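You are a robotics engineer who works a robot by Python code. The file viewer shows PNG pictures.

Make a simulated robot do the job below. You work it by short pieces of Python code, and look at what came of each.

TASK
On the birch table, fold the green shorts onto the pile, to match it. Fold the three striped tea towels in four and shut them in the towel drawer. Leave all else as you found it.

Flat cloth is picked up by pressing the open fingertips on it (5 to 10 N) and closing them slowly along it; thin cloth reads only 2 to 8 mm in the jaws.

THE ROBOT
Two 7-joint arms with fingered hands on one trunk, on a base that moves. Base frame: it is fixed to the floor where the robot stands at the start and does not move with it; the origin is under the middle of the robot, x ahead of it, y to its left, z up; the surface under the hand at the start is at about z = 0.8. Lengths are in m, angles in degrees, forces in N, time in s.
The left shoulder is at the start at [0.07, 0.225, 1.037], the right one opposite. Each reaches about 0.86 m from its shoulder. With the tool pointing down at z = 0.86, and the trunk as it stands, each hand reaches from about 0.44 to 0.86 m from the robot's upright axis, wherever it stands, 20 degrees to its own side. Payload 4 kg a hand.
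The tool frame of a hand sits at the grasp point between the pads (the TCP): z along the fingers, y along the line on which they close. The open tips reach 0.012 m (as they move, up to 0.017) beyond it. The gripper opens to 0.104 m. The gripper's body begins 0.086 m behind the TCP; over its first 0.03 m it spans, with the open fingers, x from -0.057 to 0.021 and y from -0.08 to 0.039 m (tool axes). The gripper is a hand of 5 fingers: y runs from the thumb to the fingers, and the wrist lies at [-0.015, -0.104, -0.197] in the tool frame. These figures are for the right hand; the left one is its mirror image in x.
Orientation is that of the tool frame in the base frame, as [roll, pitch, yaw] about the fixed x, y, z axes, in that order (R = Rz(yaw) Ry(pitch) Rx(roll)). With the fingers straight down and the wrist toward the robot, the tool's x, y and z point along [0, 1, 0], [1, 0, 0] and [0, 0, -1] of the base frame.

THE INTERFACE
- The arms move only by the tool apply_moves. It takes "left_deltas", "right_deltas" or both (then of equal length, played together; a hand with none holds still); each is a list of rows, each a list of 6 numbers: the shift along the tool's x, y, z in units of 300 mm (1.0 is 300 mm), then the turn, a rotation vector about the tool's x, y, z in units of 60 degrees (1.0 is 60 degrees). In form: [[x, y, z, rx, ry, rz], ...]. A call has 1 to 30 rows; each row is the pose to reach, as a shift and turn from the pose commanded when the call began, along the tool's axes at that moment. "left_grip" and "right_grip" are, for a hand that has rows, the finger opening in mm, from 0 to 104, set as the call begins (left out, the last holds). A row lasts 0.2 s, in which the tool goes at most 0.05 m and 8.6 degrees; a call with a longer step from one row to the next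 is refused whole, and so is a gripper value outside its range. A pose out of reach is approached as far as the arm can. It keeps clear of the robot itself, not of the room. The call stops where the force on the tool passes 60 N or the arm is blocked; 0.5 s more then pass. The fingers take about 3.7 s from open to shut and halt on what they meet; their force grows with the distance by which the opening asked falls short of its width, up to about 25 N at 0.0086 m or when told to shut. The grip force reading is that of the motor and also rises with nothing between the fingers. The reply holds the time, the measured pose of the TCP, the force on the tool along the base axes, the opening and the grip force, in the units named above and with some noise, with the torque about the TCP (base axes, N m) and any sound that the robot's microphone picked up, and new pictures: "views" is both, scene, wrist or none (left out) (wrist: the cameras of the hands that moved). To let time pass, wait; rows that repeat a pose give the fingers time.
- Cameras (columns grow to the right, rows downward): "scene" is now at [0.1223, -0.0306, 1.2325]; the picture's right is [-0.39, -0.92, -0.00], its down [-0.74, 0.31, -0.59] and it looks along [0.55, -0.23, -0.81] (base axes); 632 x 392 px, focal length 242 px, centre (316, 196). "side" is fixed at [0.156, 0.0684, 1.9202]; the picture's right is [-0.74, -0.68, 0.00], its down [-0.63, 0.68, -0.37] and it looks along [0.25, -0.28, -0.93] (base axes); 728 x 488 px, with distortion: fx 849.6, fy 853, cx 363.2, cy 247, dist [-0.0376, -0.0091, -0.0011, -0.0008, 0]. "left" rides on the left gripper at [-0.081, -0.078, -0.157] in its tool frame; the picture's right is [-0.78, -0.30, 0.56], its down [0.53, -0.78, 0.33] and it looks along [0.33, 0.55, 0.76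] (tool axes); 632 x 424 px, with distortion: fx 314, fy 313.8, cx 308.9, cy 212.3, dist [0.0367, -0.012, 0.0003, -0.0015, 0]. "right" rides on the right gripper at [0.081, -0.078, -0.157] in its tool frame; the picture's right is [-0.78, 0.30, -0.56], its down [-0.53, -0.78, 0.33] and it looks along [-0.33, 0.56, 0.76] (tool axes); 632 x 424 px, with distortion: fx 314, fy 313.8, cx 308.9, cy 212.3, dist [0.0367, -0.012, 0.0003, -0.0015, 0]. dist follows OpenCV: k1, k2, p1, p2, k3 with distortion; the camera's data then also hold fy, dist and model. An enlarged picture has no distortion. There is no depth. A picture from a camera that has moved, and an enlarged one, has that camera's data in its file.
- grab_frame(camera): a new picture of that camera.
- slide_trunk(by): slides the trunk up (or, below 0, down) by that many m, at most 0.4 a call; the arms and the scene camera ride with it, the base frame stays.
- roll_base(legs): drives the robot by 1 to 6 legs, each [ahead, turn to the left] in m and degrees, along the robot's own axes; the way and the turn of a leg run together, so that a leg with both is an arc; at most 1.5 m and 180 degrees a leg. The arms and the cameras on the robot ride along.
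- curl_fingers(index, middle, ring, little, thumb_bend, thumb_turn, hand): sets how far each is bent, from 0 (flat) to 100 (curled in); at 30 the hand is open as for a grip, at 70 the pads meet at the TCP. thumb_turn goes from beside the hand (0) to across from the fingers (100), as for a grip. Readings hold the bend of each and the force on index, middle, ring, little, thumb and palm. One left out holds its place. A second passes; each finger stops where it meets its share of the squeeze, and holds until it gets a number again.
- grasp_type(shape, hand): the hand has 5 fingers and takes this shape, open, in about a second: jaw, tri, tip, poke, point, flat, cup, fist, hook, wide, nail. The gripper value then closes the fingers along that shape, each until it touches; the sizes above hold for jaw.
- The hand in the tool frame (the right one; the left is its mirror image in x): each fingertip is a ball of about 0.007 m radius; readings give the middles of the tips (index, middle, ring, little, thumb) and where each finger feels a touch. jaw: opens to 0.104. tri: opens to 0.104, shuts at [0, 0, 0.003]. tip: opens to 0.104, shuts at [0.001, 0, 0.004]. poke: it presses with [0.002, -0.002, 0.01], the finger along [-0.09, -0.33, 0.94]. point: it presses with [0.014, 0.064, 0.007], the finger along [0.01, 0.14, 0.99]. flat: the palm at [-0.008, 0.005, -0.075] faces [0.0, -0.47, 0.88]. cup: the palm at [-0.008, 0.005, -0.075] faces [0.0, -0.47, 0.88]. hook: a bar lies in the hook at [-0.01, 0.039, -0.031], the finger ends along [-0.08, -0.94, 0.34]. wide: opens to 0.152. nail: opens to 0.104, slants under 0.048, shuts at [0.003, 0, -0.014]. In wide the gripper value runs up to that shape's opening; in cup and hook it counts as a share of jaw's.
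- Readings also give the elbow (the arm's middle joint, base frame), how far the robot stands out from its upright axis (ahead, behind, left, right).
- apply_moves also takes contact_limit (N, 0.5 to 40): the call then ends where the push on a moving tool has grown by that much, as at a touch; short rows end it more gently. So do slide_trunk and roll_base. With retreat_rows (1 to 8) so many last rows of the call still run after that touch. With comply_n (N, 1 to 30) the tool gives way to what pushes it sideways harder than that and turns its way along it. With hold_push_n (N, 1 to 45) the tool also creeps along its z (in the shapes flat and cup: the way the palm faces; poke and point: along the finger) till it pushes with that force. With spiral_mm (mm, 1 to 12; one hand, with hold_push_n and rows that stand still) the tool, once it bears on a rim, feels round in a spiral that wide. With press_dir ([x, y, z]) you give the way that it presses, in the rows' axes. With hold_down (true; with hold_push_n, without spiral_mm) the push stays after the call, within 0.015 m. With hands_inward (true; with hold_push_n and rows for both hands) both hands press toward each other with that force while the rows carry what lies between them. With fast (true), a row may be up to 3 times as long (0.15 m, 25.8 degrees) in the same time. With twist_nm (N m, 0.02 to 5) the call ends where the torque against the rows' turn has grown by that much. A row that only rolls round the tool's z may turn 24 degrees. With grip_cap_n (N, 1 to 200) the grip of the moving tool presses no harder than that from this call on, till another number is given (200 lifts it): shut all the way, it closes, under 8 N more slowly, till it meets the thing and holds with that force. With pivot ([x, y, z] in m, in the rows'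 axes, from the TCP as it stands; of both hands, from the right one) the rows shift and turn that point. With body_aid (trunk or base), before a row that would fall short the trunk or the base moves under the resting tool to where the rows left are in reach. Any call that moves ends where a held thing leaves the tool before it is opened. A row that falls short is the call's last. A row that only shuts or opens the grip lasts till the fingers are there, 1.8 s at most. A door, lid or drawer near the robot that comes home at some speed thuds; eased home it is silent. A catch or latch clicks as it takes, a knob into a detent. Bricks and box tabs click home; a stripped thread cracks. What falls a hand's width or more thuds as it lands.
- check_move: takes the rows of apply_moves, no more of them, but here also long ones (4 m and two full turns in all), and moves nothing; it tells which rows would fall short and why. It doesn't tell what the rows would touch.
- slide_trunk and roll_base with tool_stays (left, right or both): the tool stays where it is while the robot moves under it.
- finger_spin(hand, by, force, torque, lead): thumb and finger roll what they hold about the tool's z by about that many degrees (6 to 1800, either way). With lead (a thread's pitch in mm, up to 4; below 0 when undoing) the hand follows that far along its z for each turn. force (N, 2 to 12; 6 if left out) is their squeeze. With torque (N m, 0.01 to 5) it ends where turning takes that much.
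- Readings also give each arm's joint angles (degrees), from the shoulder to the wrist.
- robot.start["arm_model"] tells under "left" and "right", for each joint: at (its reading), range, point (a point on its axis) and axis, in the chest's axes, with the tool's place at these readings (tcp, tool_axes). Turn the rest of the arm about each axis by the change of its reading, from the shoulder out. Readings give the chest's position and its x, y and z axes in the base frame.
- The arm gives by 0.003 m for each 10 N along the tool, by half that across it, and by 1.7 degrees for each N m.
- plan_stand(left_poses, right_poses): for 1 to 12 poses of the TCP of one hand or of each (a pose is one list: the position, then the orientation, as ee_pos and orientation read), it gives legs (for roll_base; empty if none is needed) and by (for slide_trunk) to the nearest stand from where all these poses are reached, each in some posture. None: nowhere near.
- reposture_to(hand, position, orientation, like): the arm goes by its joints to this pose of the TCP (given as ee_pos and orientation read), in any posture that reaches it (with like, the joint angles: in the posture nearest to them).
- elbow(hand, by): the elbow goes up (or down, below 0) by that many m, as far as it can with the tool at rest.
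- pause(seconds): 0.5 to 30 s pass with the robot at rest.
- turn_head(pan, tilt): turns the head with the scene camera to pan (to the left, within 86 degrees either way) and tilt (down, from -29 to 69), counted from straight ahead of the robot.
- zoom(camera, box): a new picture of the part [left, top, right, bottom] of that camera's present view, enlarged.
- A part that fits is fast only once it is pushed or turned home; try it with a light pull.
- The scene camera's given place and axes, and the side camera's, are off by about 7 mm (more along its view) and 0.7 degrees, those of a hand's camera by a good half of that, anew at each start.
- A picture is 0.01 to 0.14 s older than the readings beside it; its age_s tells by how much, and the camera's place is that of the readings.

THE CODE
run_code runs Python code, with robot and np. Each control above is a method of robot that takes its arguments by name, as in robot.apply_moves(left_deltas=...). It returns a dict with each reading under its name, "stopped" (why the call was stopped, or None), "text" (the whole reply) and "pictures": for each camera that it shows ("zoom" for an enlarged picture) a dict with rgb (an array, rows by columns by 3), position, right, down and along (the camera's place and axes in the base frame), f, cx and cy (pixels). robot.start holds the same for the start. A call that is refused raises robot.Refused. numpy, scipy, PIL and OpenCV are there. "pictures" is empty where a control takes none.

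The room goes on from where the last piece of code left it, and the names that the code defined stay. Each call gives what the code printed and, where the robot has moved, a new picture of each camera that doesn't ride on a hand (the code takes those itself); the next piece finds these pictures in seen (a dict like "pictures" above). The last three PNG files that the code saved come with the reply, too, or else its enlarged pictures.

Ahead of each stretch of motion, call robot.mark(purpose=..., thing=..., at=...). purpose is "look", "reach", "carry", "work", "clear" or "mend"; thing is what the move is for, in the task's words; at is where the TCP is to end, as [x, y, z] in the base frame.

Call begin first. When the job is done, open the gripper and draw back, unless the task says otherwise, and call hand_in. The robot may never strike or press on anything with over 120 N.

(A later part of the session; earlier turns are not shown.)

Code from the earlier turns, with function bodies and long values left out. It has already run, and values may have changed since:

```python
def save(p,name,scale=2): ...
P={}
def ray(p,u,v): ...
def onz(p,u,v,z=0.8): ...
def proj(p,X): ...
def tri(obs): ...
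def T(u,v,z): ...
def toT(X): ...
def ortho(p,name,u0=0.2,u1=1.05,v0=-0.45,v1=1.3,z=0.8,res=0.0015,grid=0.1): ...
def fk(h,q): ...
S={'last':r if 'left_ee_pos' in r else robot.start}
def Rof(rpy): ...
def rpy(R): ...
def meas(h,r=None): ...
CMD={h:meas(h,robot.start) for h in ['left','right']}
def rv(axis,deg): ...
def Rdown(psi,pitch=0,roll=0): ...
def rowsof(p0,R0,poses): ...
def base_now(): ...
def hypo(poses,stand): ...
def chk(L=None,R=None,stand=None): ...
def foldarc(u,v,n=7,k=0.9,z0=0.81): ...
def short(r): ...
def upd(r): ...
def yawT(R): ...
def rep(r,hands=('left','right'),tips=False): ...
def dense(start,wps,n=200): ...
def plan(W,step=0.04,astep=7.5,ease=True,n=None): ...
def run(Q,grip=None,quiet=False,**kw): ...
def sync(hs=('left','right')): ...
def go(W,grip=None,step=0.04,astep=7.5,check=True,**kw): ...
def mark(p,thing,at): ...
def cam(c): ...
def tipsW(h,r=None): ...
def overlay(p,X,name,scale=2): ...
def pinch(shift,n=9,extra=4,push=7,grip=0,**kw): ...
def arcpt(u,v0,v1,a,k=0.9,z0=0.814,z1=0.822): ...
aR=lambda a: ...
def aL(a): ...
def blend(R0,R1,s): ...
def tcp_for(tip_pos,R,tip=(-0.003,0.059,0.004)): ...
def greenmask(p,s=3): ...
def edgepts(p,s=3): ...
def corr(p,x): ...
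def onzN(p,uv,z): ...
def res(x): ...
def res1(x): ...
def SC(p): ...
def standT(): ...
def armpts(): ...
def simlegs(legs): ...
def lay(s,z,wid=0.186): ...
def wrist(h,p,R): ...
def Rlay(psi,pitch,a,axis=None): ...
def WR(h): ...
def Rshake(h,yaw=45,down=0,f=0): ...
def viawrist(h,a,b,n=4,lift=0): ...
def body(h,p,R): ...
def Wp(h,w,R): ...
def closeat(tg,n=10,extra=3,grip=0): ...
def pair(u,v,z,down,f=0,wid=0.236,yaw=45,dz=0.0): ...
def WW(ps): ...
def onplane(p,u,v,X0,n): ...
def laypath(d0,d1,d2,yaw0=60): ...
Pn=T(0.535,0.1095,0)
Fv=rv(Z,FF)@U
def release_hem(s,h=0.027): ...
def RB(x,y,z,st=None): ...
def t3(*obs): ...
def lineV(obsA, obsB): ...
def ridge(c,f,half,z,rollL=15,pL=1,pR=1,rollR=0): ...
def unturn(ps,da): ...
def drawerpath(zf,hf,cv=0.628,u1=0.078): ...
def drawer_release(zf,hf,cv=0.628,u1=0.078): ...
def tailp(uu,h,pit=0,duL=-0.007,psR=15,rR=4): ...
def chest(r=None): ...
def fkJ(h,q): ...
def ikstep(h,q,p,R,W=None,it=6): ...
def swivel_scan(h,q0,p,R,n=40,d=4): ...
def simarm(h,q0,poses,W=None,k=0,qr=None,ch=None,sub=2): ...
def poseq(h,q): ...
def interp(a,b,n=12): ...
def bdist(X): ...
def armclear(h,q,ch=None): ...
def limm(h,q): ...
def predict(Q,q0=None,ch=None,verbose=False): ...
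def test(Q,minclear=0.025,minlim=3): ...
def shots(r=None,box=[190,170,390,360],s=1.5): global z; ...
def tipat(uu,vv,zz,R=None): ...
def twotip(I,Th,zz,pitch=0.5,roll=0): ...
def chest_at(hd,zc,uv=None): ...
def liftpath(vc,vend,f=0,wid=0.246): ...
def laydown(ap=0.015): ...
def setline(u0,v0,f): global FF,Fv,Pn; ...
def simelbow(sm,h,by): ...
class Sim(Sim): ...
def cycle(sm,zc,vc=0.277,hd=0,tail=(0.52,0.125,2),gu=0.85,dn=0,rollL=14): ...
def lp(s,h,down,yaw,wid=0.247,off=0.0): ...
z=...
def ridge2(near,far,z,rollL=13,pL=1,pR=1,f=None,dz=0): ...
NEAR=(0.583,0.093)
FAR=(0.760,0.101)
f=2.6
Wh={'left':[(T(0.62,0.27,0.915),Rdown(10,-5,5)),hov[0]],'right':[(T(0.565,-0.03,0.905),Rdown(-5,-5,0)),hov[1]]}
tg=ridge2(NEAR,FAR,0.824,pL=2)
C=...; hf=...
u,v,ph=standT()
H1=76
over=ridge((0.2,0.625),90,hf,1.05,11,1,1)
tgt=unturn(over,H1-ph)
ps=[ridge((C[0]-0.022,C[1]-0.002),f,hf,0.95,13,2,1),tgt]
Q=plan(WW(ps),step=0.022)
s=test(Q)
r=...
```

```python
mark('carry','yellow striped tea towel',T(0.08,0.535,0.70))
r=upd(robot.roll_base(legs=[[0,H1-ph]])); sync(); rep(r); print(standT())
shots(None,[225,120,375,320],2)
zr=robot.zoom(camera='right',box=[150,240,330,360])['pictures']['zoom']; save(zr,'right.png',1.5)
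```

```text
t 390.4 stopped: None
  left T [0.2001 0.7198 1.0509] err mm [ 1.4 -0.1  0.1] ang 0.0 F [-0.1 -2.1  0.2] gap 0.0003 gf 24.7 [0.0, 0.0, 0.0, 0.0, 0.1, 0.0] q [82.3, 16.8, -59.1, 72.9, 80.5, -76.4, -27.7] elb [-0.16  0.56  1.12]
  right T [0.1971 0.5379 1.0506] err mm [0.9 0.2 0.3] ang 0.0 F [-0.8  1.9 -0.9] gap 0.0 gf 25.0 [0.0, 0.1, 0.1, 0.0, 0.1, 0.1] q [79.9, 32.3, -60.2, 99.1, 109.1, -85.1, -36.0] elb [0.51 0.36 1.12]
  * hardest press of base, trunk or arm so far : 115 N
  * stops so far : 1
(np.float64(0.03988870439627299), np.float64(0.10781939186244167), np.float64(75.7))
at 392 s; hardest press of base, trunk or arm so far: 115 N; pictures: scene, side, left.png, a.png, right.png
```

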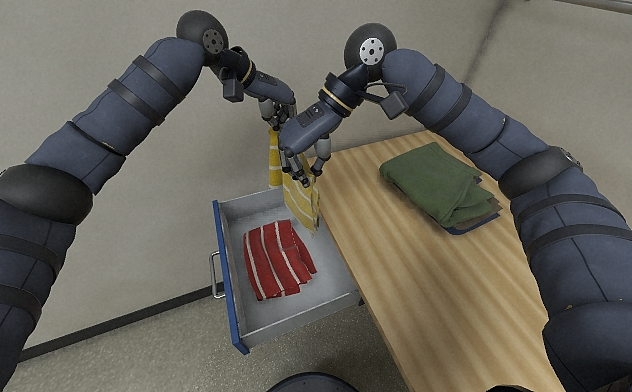

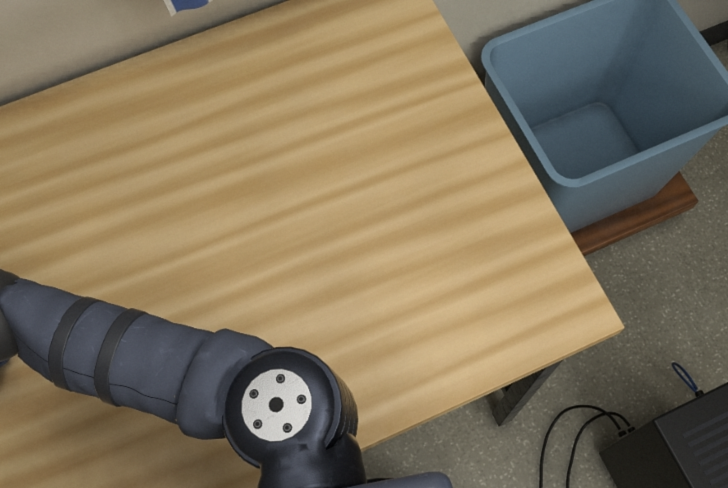

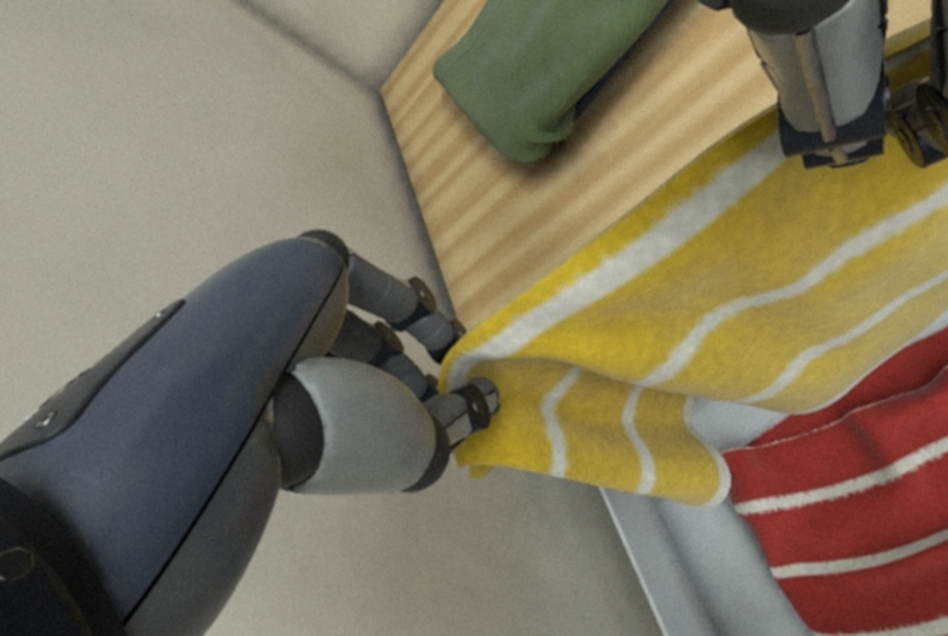

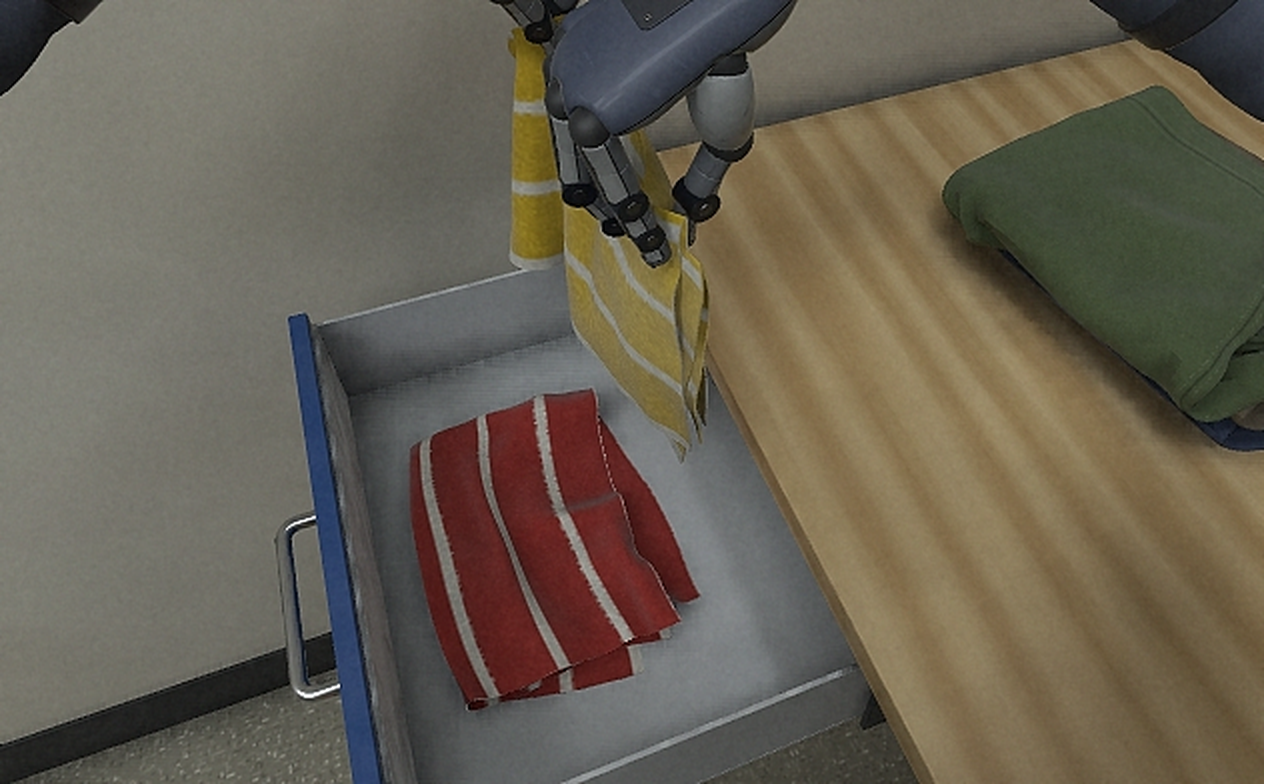

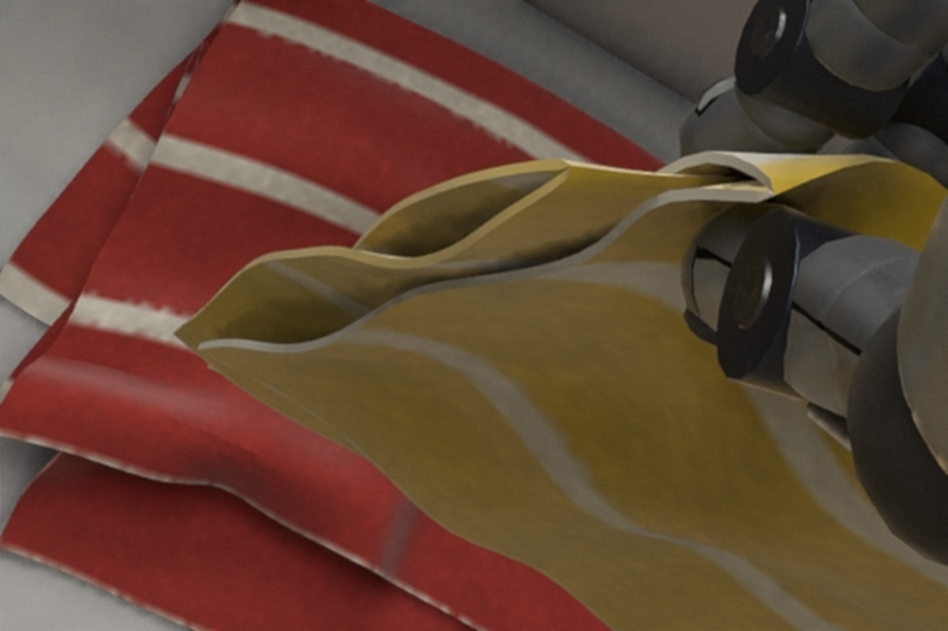

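```python
print(S['last']['left_fingertips'],S['last']['left_bend']); print(S['last']['right_fingertips'],S['last']['right_bend'])
zs=SC(z)
print('far curl',t3((zs,2,513,262),(P['l'],1.5,712,503)))
print('belly',t3((zs,2,575,328),(P['l'],1.5,810,412)))
print('near R corners',t3((zs,2,701,440),(zr,1.5,175,333)),t3((zs,2,705,422),(zr,1.5,198,347)))
print('red top',t3((zs,2,630,640),(zr,1.5,75,310)),t3((zs,2,565,668),(zr,1.5,155,150)),t3((zs,2,491,698),(zr,1.5,235,12)),t3((zs,2,540,396),(P['l'],1.5,737,508)),t3((zs,2,482,416),(P['l'],1.5,772,572)),t3((zs,2,594,390),(P['l'],1.5,722,453)))
zl=robot.zoom(camera='left',box=[260,180,520,370])['pictures']['zoom']; save(zl,'left.png',1.6)
save(cam('right'),'right.png',1.6)
```

```text
[[-0.005, 0.0173, 0.004], [0.0104, -0.0019, 0.0015], [0.028, 0.0011, 0.0015], [0.0424, 0.0034, -0.0124], [-0.0071, 0.0026, 0.0003]] [63.0, 73.0, 71.0, 71.0, 75.0, 100.0]
[[0.0061, -0.0017, 0.0036], [-0.0122, -0.0022, 0.0029], [-0.0279, 0.0004, 0.0001], [-0.0426, 0.0004, -0.0119], [-0.0009, -0.0149, 0.0007]] [72.0, 72.0, 72.0, 72.0, 62.0, 100.0]
far curl (array([0.1495, 0.701 , 0.8981]), array([0.0002, 0.0002]))
belly (array([0.1717, 0.6363, 0.8891]), array([0.0011, 0.0011]))
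near R corners (array([0.2115, 0.5059, 0.9163]), array([0.0034, 0.0034])) (array([0.2146, 0.5081, 0.9289]), array([0.0035, 0.0035]))
red top (array([0.1617, 0.516 , 0.6646]), array([0.0029, 0.0029])) (array([0.1105, 0.5122, 0.6684]), array([0.003, 0.003])) (array([0.0555, 0.513 , 0.662 ]), array([0.0037, 0.0037])) (array([0.1584, 0.7518, 0.677 ]), array([0.0013, 0.0013])) (array([0.1055, 0.7586, 0.6646]), array([0.0012, 0.0012])) (array([0.2034, 0.7344, 0.6856]), array([0.001, 0.001]))
at 392 s; hardest press of base, trunk or arm so far: 115 N; pictures: left.png, right.png
```

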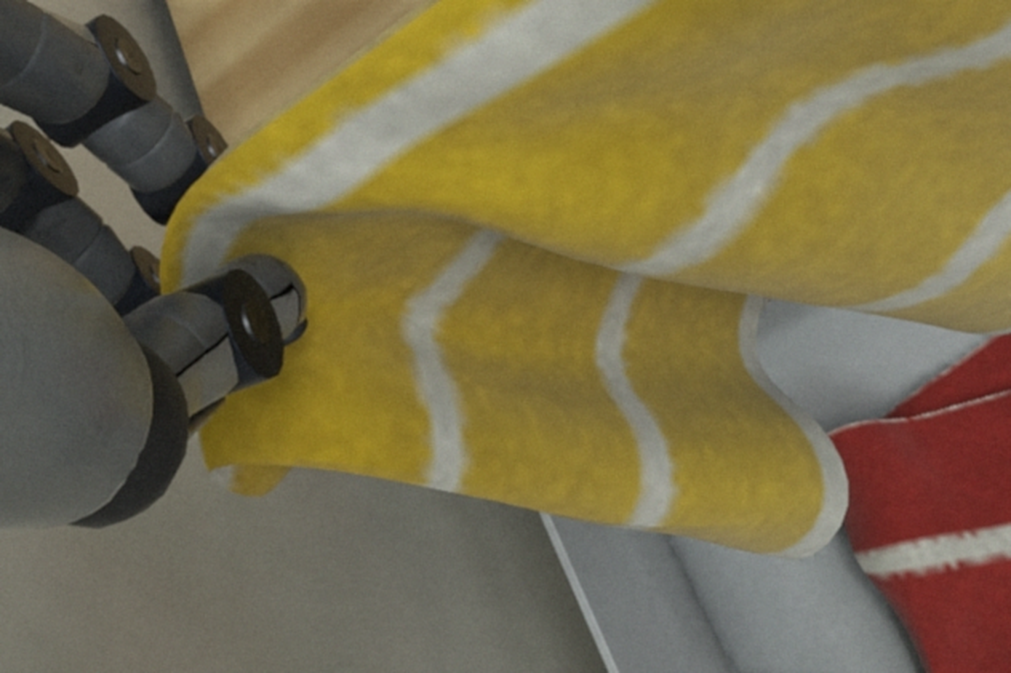

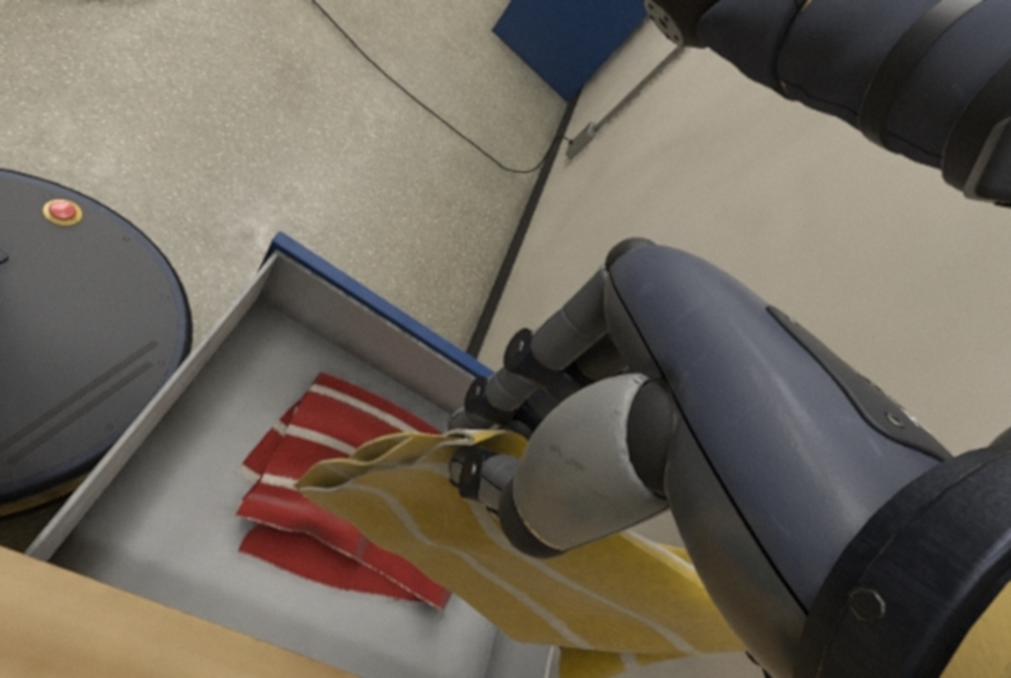

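```python
def dpose(uu,zz,yawL=0,pL=0,pR=0,cv=0.628,dzf=0,rollL=11):
    return (T(uu,cv+hf,zz+dzf),Rdown(yawL,pL,rollL)),(T(uu,cv-hf,zz),Rdown(180,pR,0))
YL=-45
p0=dpose(0.22,0.868,YL,dzf=-0.008)
rest=[dpose(0.21,0.83,YL,dzf=-0.005),dpose(0.165,0.808,YL),dpose(0.12,0.765,YL,-2,0),dpose(0.09,0.725,YL,-4,-2),dpose(0.073,0.70,YL,-5,-4)]
s=test(plan(WW([p0]+rest),step=0.025),minclear=0.018); print(s,S['pred'])
if not s:
    r=go(WW([p0]),step=0.025,astep=5,views='wrist'); shots(r,[225,170,375,320],2)
```

```text
{} {'left': {'clear': (0.018, 'dfront', 14), 'row': 18, 'lim': (22.8, 2), 'limrow': 8, 'q': array([  56.,   17.,  -62.,   43.,   91.,  -75., -112.]), 'elb': array([-0.168,  0.513,  0.985]), 'minz': np.float64(0.985)}, 'right': {'clear': (0.057, 'dfront', 14), 'row': 18, 'lim': (30.6, 6), 'limrow': 0, 'q': array([ 51.,  13., -81.,  81.,  76., -58., -45.]), 'elb': array([0.397, 0.353, 0.954]), 'minz': np.float64(0.954)}}
t 394.8 stopped: None
  left T [0.2217 0.7188 0.8602] err mm [ 1.7 -0.7  0.2] ang 0.1 F [ 0.5 -1.1 -0.5] gap 0.0 gf 10.9 [0.0, 0.0, 0.0, 0.0, 0.0, 0.0] q [72.4, -0.3, -58.4, 31.8, 92.1, -83.9, -99.3] elb [-0.06  0.53  1.07]
  right T [0.2215 0.5372 0.8683] err mm [1.5 0.8 0.3] ang 0.1 F [-0.6  1.4 -0.1] gap 0.0 gf 24.9 [0.0, 0.0, 0.0, 0.0, 0.0, 0.0] q [61.5, 37.2, -67.3, 99.3, 96.4, -73.0, -50.6] elb [0.52 0.31 1.03]
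  * left joints allow a turn about the tool's z of : [10.0, -170.0]
  * right joints allow a turn about the tool's z of : [190.0, -140.0]
  * hardest press of base, trunk or arm so far : 115 N
  * stops so far : 1
at 395 s; hardest press of base, trunk or arm so far: 115 N; pictures: scene, side, right.png, left.png, a.png
```

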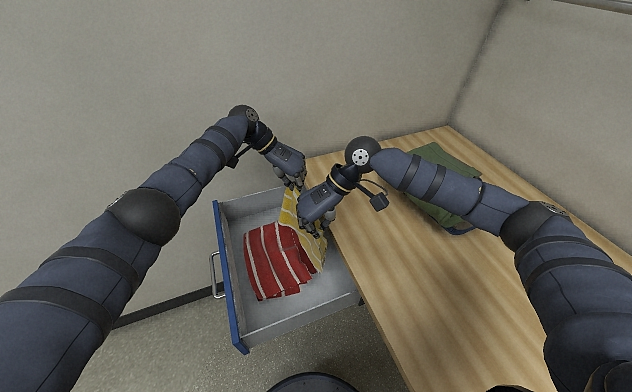

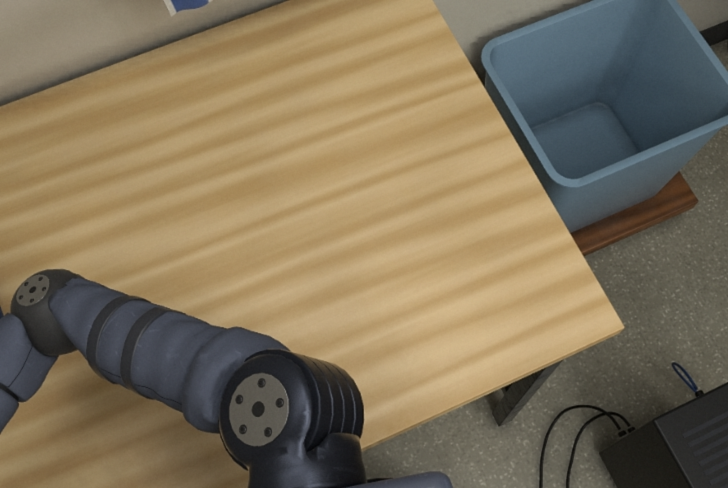

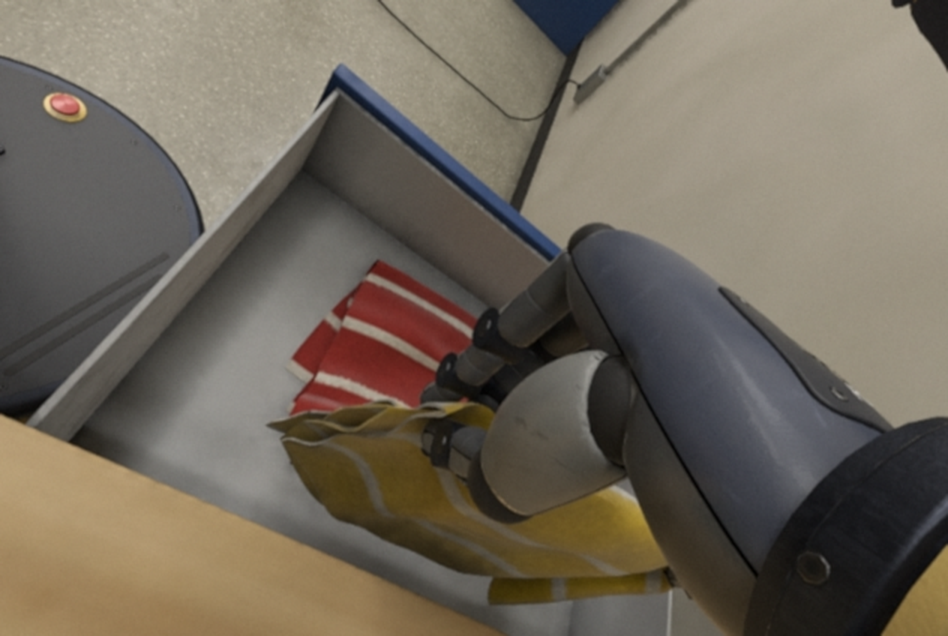

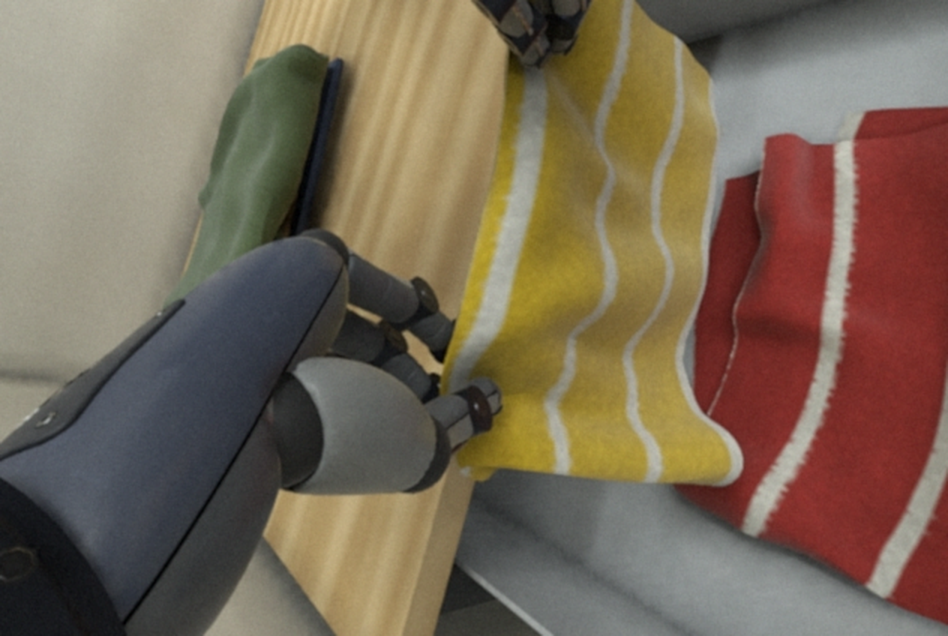

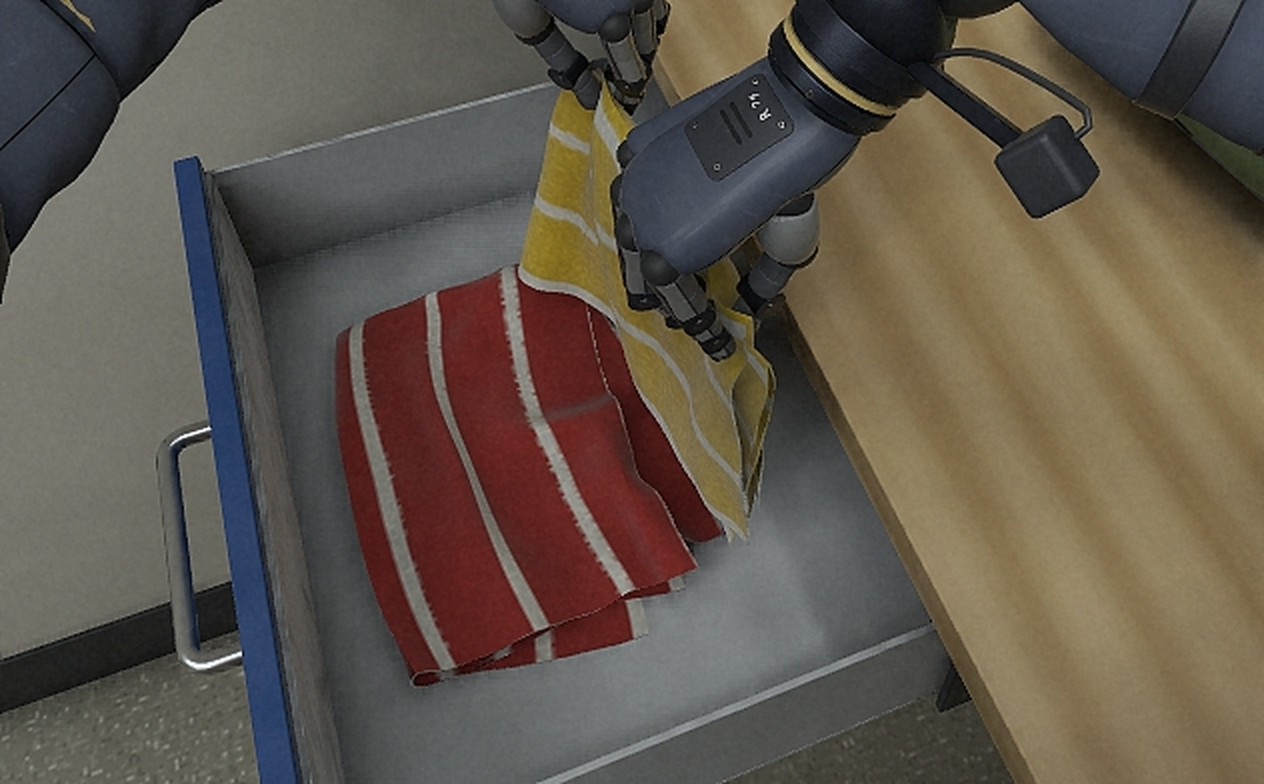

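```python
Lp=[(0.233,0.836,0),(0.19,0.826,0),(0.15,0.808,-1),(0.11,0.77,-4),(0.081,0.728,-8),(0.066,0.702,-10)]
Rp=[(0.222,0.838,0),(0.198,0.816,0),(0.155,0.796,0),(0.112,0.762,-1),(0.082,0.723,-3),(0.067,0.698,-5)]
W={'left':[dpose(a,b,YL,c)[0] for a,b,c in Lp],'right':[dpose(a,b,YL,0,c)[1] for a,b,c in Rp]}
Q=plan(W,step=0.016); s=test(Q,minclear=0.012); print(s,S['pred'],len(Q['left']))
if not s:
    r=run(Q,views='wrist'); shots(r,[225,190,355,320],1.8)
```

```text
{} {'left': {'clear': (0.019, 'dfront', 14), 'row': 17, 'lim': (18.3, 2), 'limrow': 1, 'q': array([  55.,   19.,  -63.,   50.,   85.,  -74., -106.]), 'elb': array([-0.182,  0.51 ,  0.982]), 'minz': np.float64(0.982)}, 'right': {'clear': (0.049, 'dfront', 14), 'row': 17, 'lim': (35.0, 2), 'limrow': 17, 'q': array([ 51.,  12., -82.,  80.,  75., -58., -44.]), 'elb': array([0.389, 0.355, 0.953]), 'minz': np.float64(0.953)}} 18
t 399.3 stopped: None
  left T [0.0675 0.7193 0.7021] err mm [ 1.5 -0.3  0.1] ang 0.4 F [ 0.9 -2.   1.8] gap 0.001 gf 11.1 [0.0, 0.1, 0.0, 0.0, 0.0, 0.0] q [56.6, 19.7, -66.2, 49.7, 88.5, -72.5, -105.9] elb [-0.18  0.51  0.99]
  right T [0.0681 0.5372 0.6985] err mm [1.1 0.8 0.5] ang 0.3 F [-0.1  0.1  0.3] gap 0.0 gf 24.9 [0.0, 0.0, 0.0, 0.0, 0.0, 0.1] q [51.0, 12.1, -81.3, 80.1, 74.2, -58.7, -44.3] elb [0.39 0.35 0.95]
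  * left joints allow a turn about the tool's z of : [80.0, -130.0]
  * right joints allow a turn about the tool's z of : [120.0, -80.0]
  * hardest press of base, trunk or arm so far : 115 N
  * stops so far : 1
at 399 s; hardest press of base, trunk or arm so far: 115 N; pictures: scene, side, right.png, left.png, a.png
```

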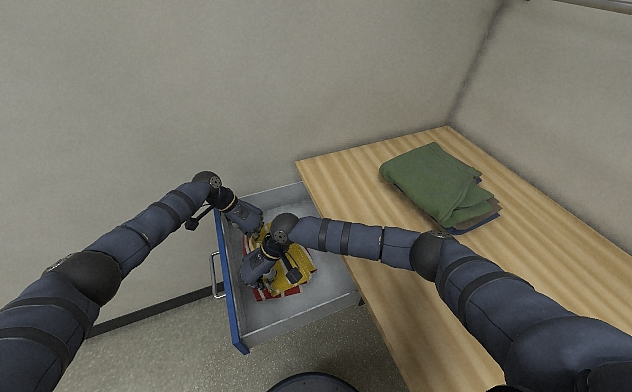

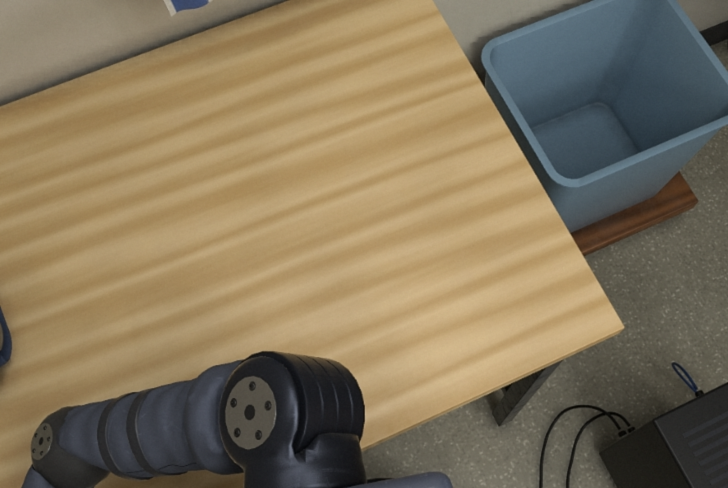

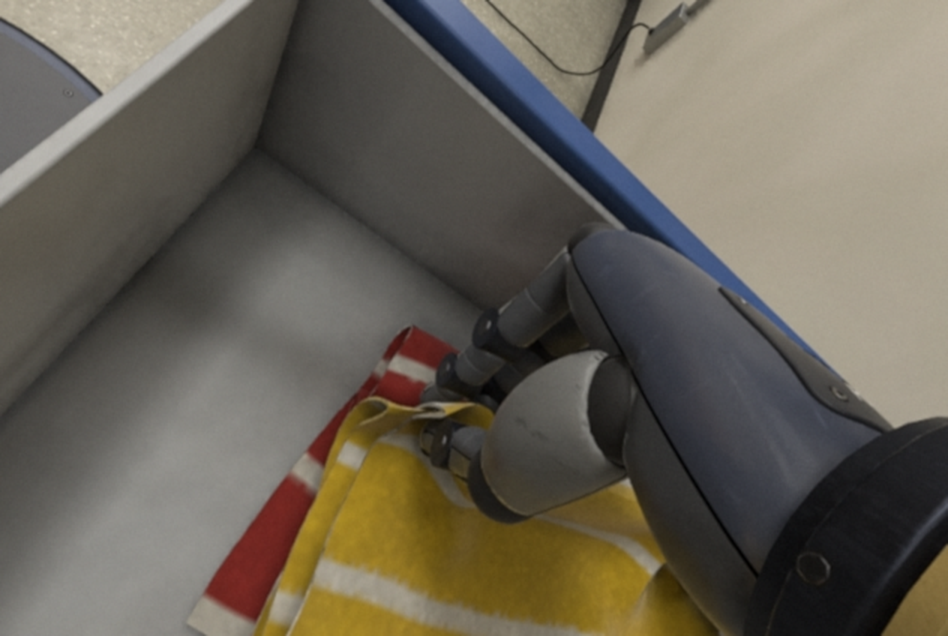

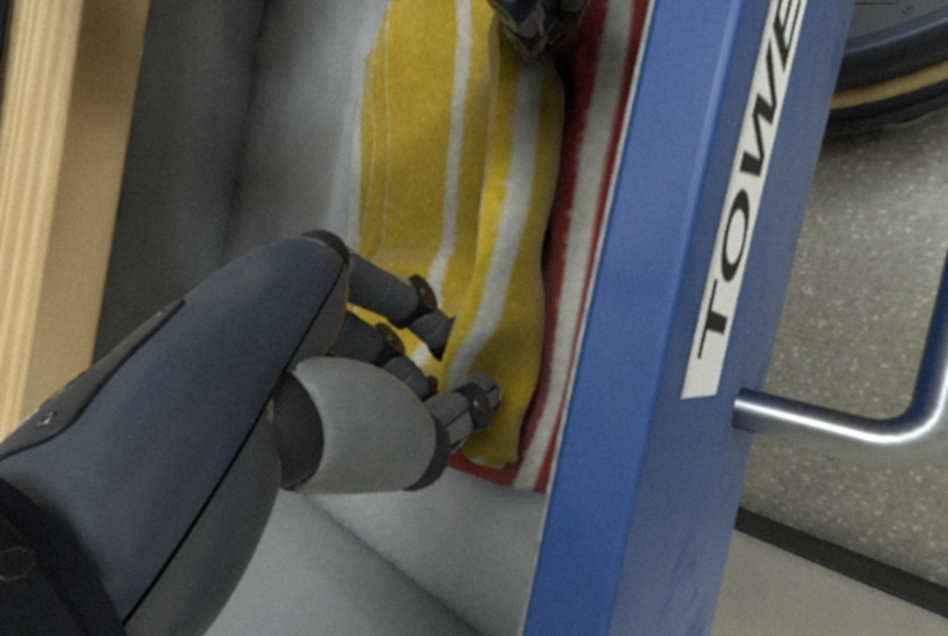

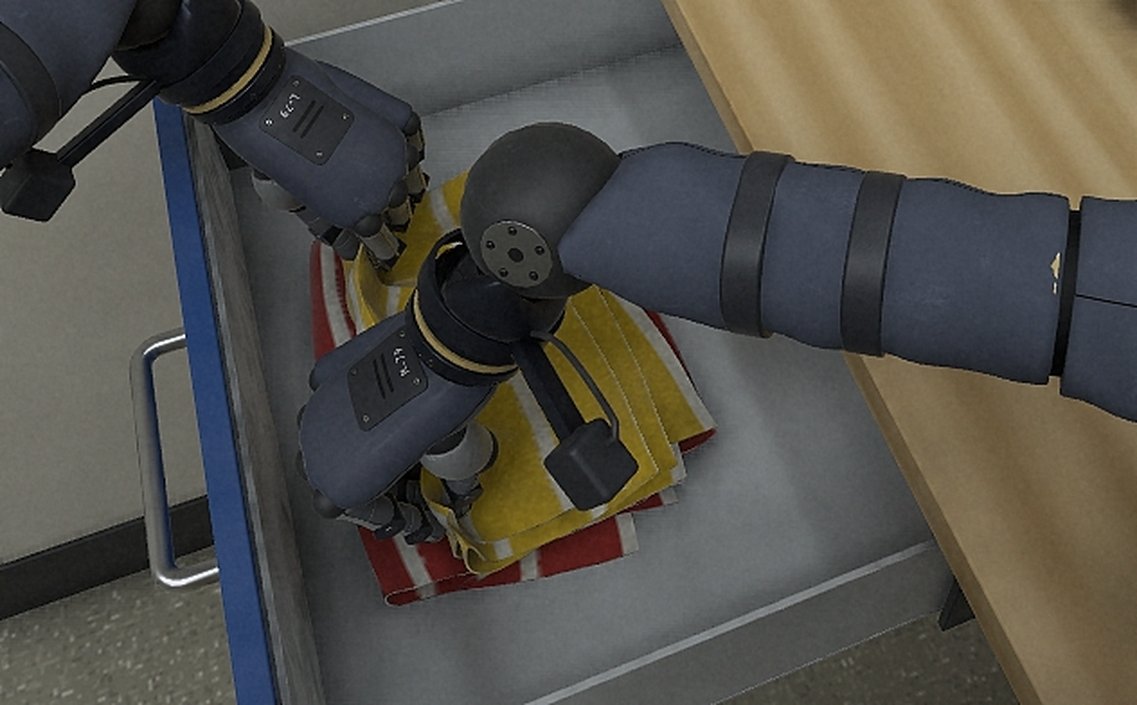

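```python
aL=dpose(0.058,0.706,YL,-12)[0]; aR=dpose(0.055,0.703,YL,0,-3)[1]
Qr={k:[(CMD[k][0]+(a[0]-CMD[k][0])*min(1,(j+1)/5),blend(CMD[k][1],a[1],(j+1)/5)) for j in range(6)] for k,a in (('left',aL),('right',aR))}
Qr['left']+=[(aL[0]+T(-0.002,0,0.012),aL[1]),(aL[0]+T(-0.005,0,0.028),aL[1])]
Qr['right']+=[(aR[0]+T(-0.003,0,0.012),aR[1]),(aR[0]+T(-0.006,0,0.028),aR[1])]
s=test(Qr,minclear=0.01); print(s,S['pred'])
if not s:
    mark('clear','yellow striped tea towel',RB(0.56,0.17,0.99))
    r=run(Qr,{'left':30,'right':30},quiet=True); print(r['stopped'],r['left_finger_gap'],r['right_finger_gap'])
    r=upd(robot.slide_trunk(by=0.06)); sync(); rep(r)
    shots(None,[215,200,365,340],1.8)
```

```text
{} {'left': {'clear': (0.016, 'dfront', 14), 'row': 3, 'lim': (40.6, 6), 'limrow': 7, 'q': array([  58.,   25.,  -67.,   59.,   87.,  -74., -100.]), 'elb': array([-0.209,  0.517,  0.999]), 'minz': np.float64(0.989)}, 'right': {'clear': (0.041, 'dfront', 14), 'row': 4, 'lim': (34.3, 2), 'limrow': 4, 'q': array([ 53.,  11., -80.,  83.,  75., -60., -41.]), 'elb': array([0.387, 0.361, 0.96 ]), 'minz': np.float64(0.951)}}
None 0.0307 0.0301
t 402.8 stopped: None
  left T [0.0544 0.7196 0.7936] err mm [ 1.2  0.6 -0.5] ang 0.0 F [0.6 0.3 1.7] gap 0.0307 gf 0.0 [0.1, 0.0, 0.1, 0.1, 0.0, 0.0] q [58.2, 24.5, -67.1, 59.1, 87.2, -74.2, -99.9] elb [-0.21  0.52  1.06]
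  right T [0.0502 0.5368 0.7907] err mm [ 0.9 -0.2 -0.4] ang 0.0 F [ 0.3 -0.7  0.6] gap 0.031 gf 0.0 [0.0, 0.1, 0.0, 0.0, 0.0, 0.0] q [53.4, 11.5, -80.8, 83.3, 76.0, -59.7, -41.0] elb [0.39 0.36 1.02]
  * hardest press of base, trunk or arm so far : 115 N
  * stops so far : 1
at 403 s; hardest press of base, trunk or arm so far: 115 N; pictures: scene, side, right.png, left.png, a.png
```

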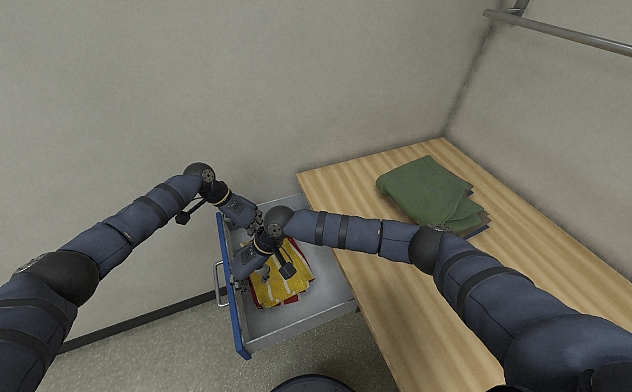

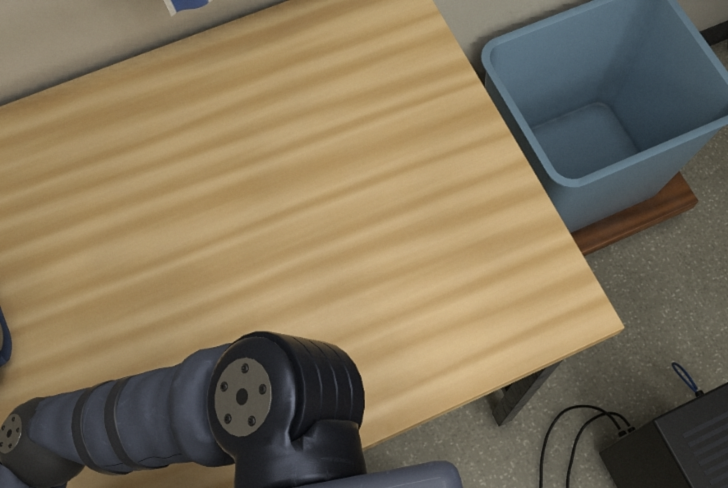

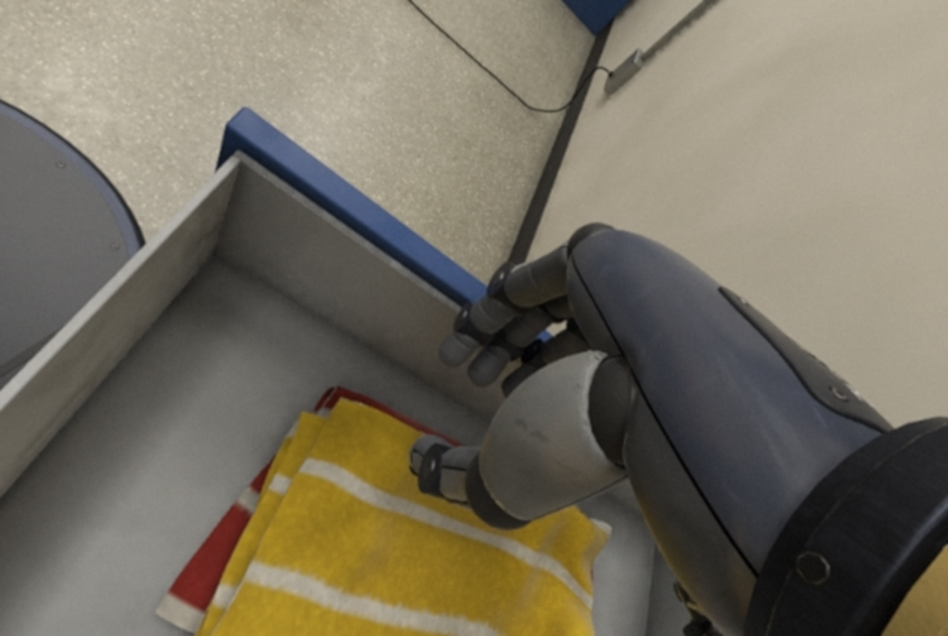

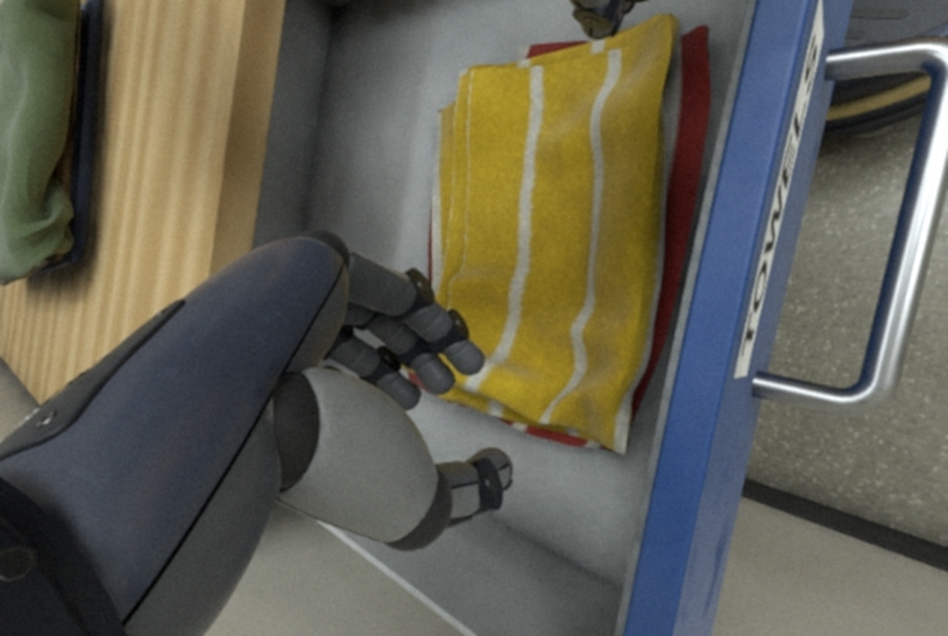

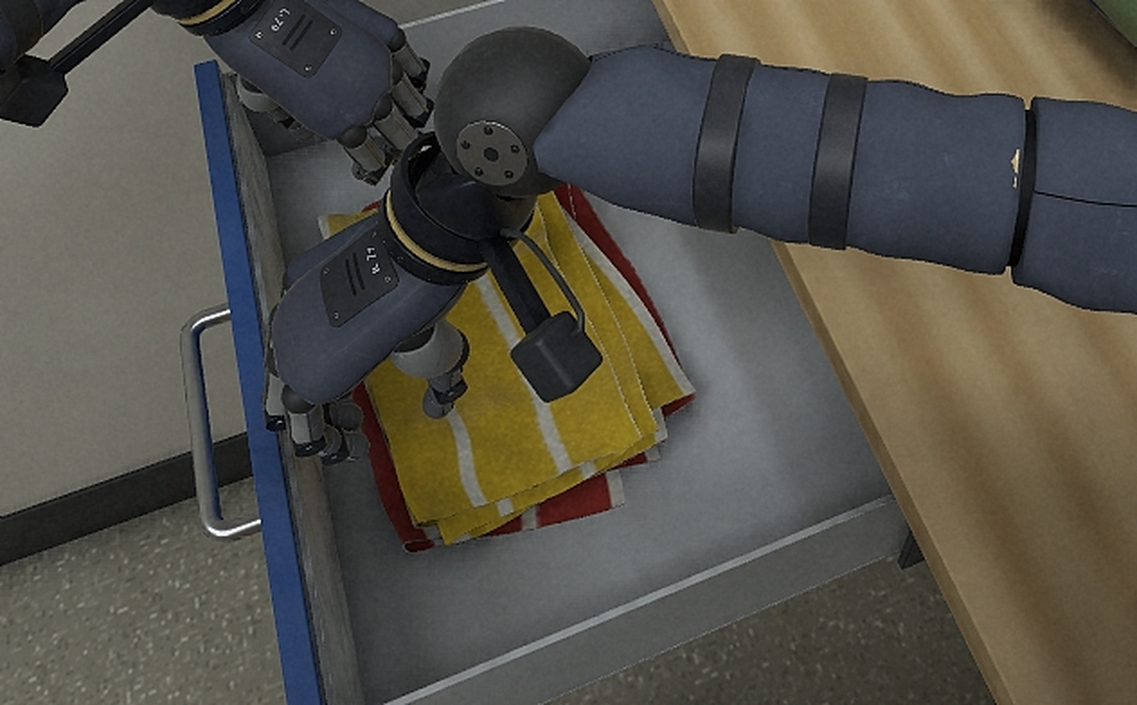

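```python
u,v,ph=standT()
UP={'left':[(T(0.05,0.715,0.85),Rdown(-10,-3,8)),(RB(0.56,0.17,0.99),Rdown(ph-5,12))],'right':[(T(0.10,0.535,0.87),Rdown(150,0,0)),(RB(0.56,-0.17,0.99),Rdown(ph+5,12))]}
def cycleB(sm,hd,line,yw,dn=17,vc=-0.083):
    sm.stand(hd,1.216)
    sm.go('pre',WW([pair(0.785,vc,1.037,dn+4,0,0.272)])); sm.go('grasp',WW([pair(0.856,vc,1.033,dn,0,0.236)]))
    setline(*line)
    sm.go('lift',WW([pair(0.78,vc,1.07,21,0,0.242,45),pair(0.71,vc,1.19,30,0,0.243,52),pair(0.69,vc,1.38,35,0,0.244,60),pair(0.655,vc+0.01,1.55,25,0,0.245,60),pair(0.585,vc+0.03,1.66,12,0,0.246,60)]))
    sm.go('lower',WW([pair(0.545,(vc+line[1])/2+0.02,1.50,14,line[2]/2,0.247,(60+yw)/2),lp(0,0.48,15,yw)]))
    ap=0.012
    sm.go('lay',WW([lp(0.003,0.437,20,yw),lp(0.04,0.40,25,yw-2),lp(0.132,0.31,38,72),lp(0.235+ap,0.207,50,62),lp(0.245+ap,0.176,55,58),lp(0.19+ap,0.16,60,55),lp(0.11+ap,0.115,67,50),lp(0.075,0.072,73,46),lp(0.045,0.031,78,42)]))
    sm.go('out',WW([lp(0.045,0.035,80,46,0.30),lp(0.045,0.05,78,52,0.355),lp(0.043,0.095,74,58,0.39)]))
    nr=toT(Pn+0.05*Fv)[:2]+[0,-0.012]; fr=toT(Pn+0.247*Fv)[:2]+[0,-0.012]
    hov=ridge2(nr,fr,0.886,9)
    sm.go('hover',{'left':[(T(0.6,line[1]+0.15,0.915),Rdown(10,-5,5)),hov[0]],'right':[(T(0.545,line[1]-0.15,0.905),Rdown(-5,-5,0)),hov[1]]})
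    sm.stand(hd,1.156); sm.go('press',WW([ridge2(nr,fr,0.808,9)]))
    over=ridge((0.2,0.625),90,0.1,1.05,9); tgt=unturn(over,76-hd)
    sm.go('lift4',WW([ridge2(nr-[0.015,0],fr-[0.015,0],0.95,9),tgt])); sm.stand(76,1.156)
    sm.go('drawer',WW(drawerpath(0.69,0.1)))
sm0=Sim(); sm0.go('up',UP); print(sm0.log)
for hd,line,yw in [(-4,(0.50,0.09,-2),84),(-7,(0.50,0.07,-4),84),(-7,(0.495,0.08,-3),86),(-2,(0.495,0.09,-2),86)]:
    sm=Sim(); sm.q={h:sm0.q[h].copy() for h in sm0.q}; cycleB(sm,hd,line,yw); print(hd,line,yw,sm.summary())
    print('   ',[(x[0],x[1],x[3]) for x in sm.log if x[3][0]<12])
```

```text
[('up', 'l', (0.09, 'dfront', 14), (23.8, 4), np.float64(1.059), -54, array([ 48.,  45., -50., 120.,  29., -80.,  52.])), ('up', 'r', (0.103, 'dfront', 14), (19.9, 4), np.float64(1.024), -58, array([ 51.,  46., -53., 120.,  29., -80.,  55.]))]
-4 (0.5, 0.09, -2) 84 l: elbz 0.902 (lay) lim (-57.3, 4) (drawer) J6max -39 | r: elbz 0.937 (drawer) lim (11.6, 4) (lay) J6max -27
    [('lift', 'l', (10.5, 6)), ('lower', 'l', (-6.6, 6)), ('lay', 'l', (-5.5, 6)), ('lay', 'r', (11.6, 4)), ('out', 'l', (-2.3, 6)), ('hover', 'l', (-2.5, 6)), ('press', 'l', (0.1, 4)), ('lift4', 'l', (-57.0, 4)), ('drawer', 'l', (-57.3, 4))]
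-7 (0.5, 0.07, -4) 84 l: elbz 0.901 (lay) lim (-57.3, 4) (drawer) J6max -41 | r: elbz 0.935 (drawer) lim (12.8, 4) (lay) J6max -26
    [('lift', 'l', (8.1, 6)), ('lower', 'l', (-7.1, 6)), ('lay', 'l', (-5.6, 6)), ('out', 'l', (-2.4, 6)), ('hover', 'l', (-2.7, 6)), ('press', 'l', (-0.5, 4)), ('lift4', 'l', (-57.0, 4)), ('drawer', 'l', (-57.3, 4))]
-7 (0.495, 0.08, -3) 86 l: elbz 0.899 (lay) lim (-8.6, 6) (lower) J6max -41 | r: elbz 0.936 (drawer) lim (13.6, 4) (lay) J6max -26
    [('lift', 'l', (8.1, 6)), ('lower', 'l', (-8.6, 6)), ('lay', 'l', (-8.2, 6)), ('out', 'l', (-3.4, 6)), ('hover', 'l', (-3.6, 6))]
-2 (0.495, 0.09, -2) 86 l: elbz 0.903 (lay) lim (-5.1, 6) (lower) J6max -37 | r: elbz 0.935 (drawer) lim (10.7, 4) (lay) J6max -27
    [('lift', 'l', (8.6, 2)), ('lower', 'l', (-5.1, 6)), ('lower', 'r', (11.3, 4)), ('lay', 'l', (-4.8, 6)), ('lay', 'r', (10.7, 4)), ('out', 'l', (-2.0, 6)), ('hover', 'l', (-2.2, 6)), ('press', 'l', (7.7, 4))]
at 403 s; hardest press of base, trunk or arm so far: 115 N; pictures: none, as the robot has not moved
```

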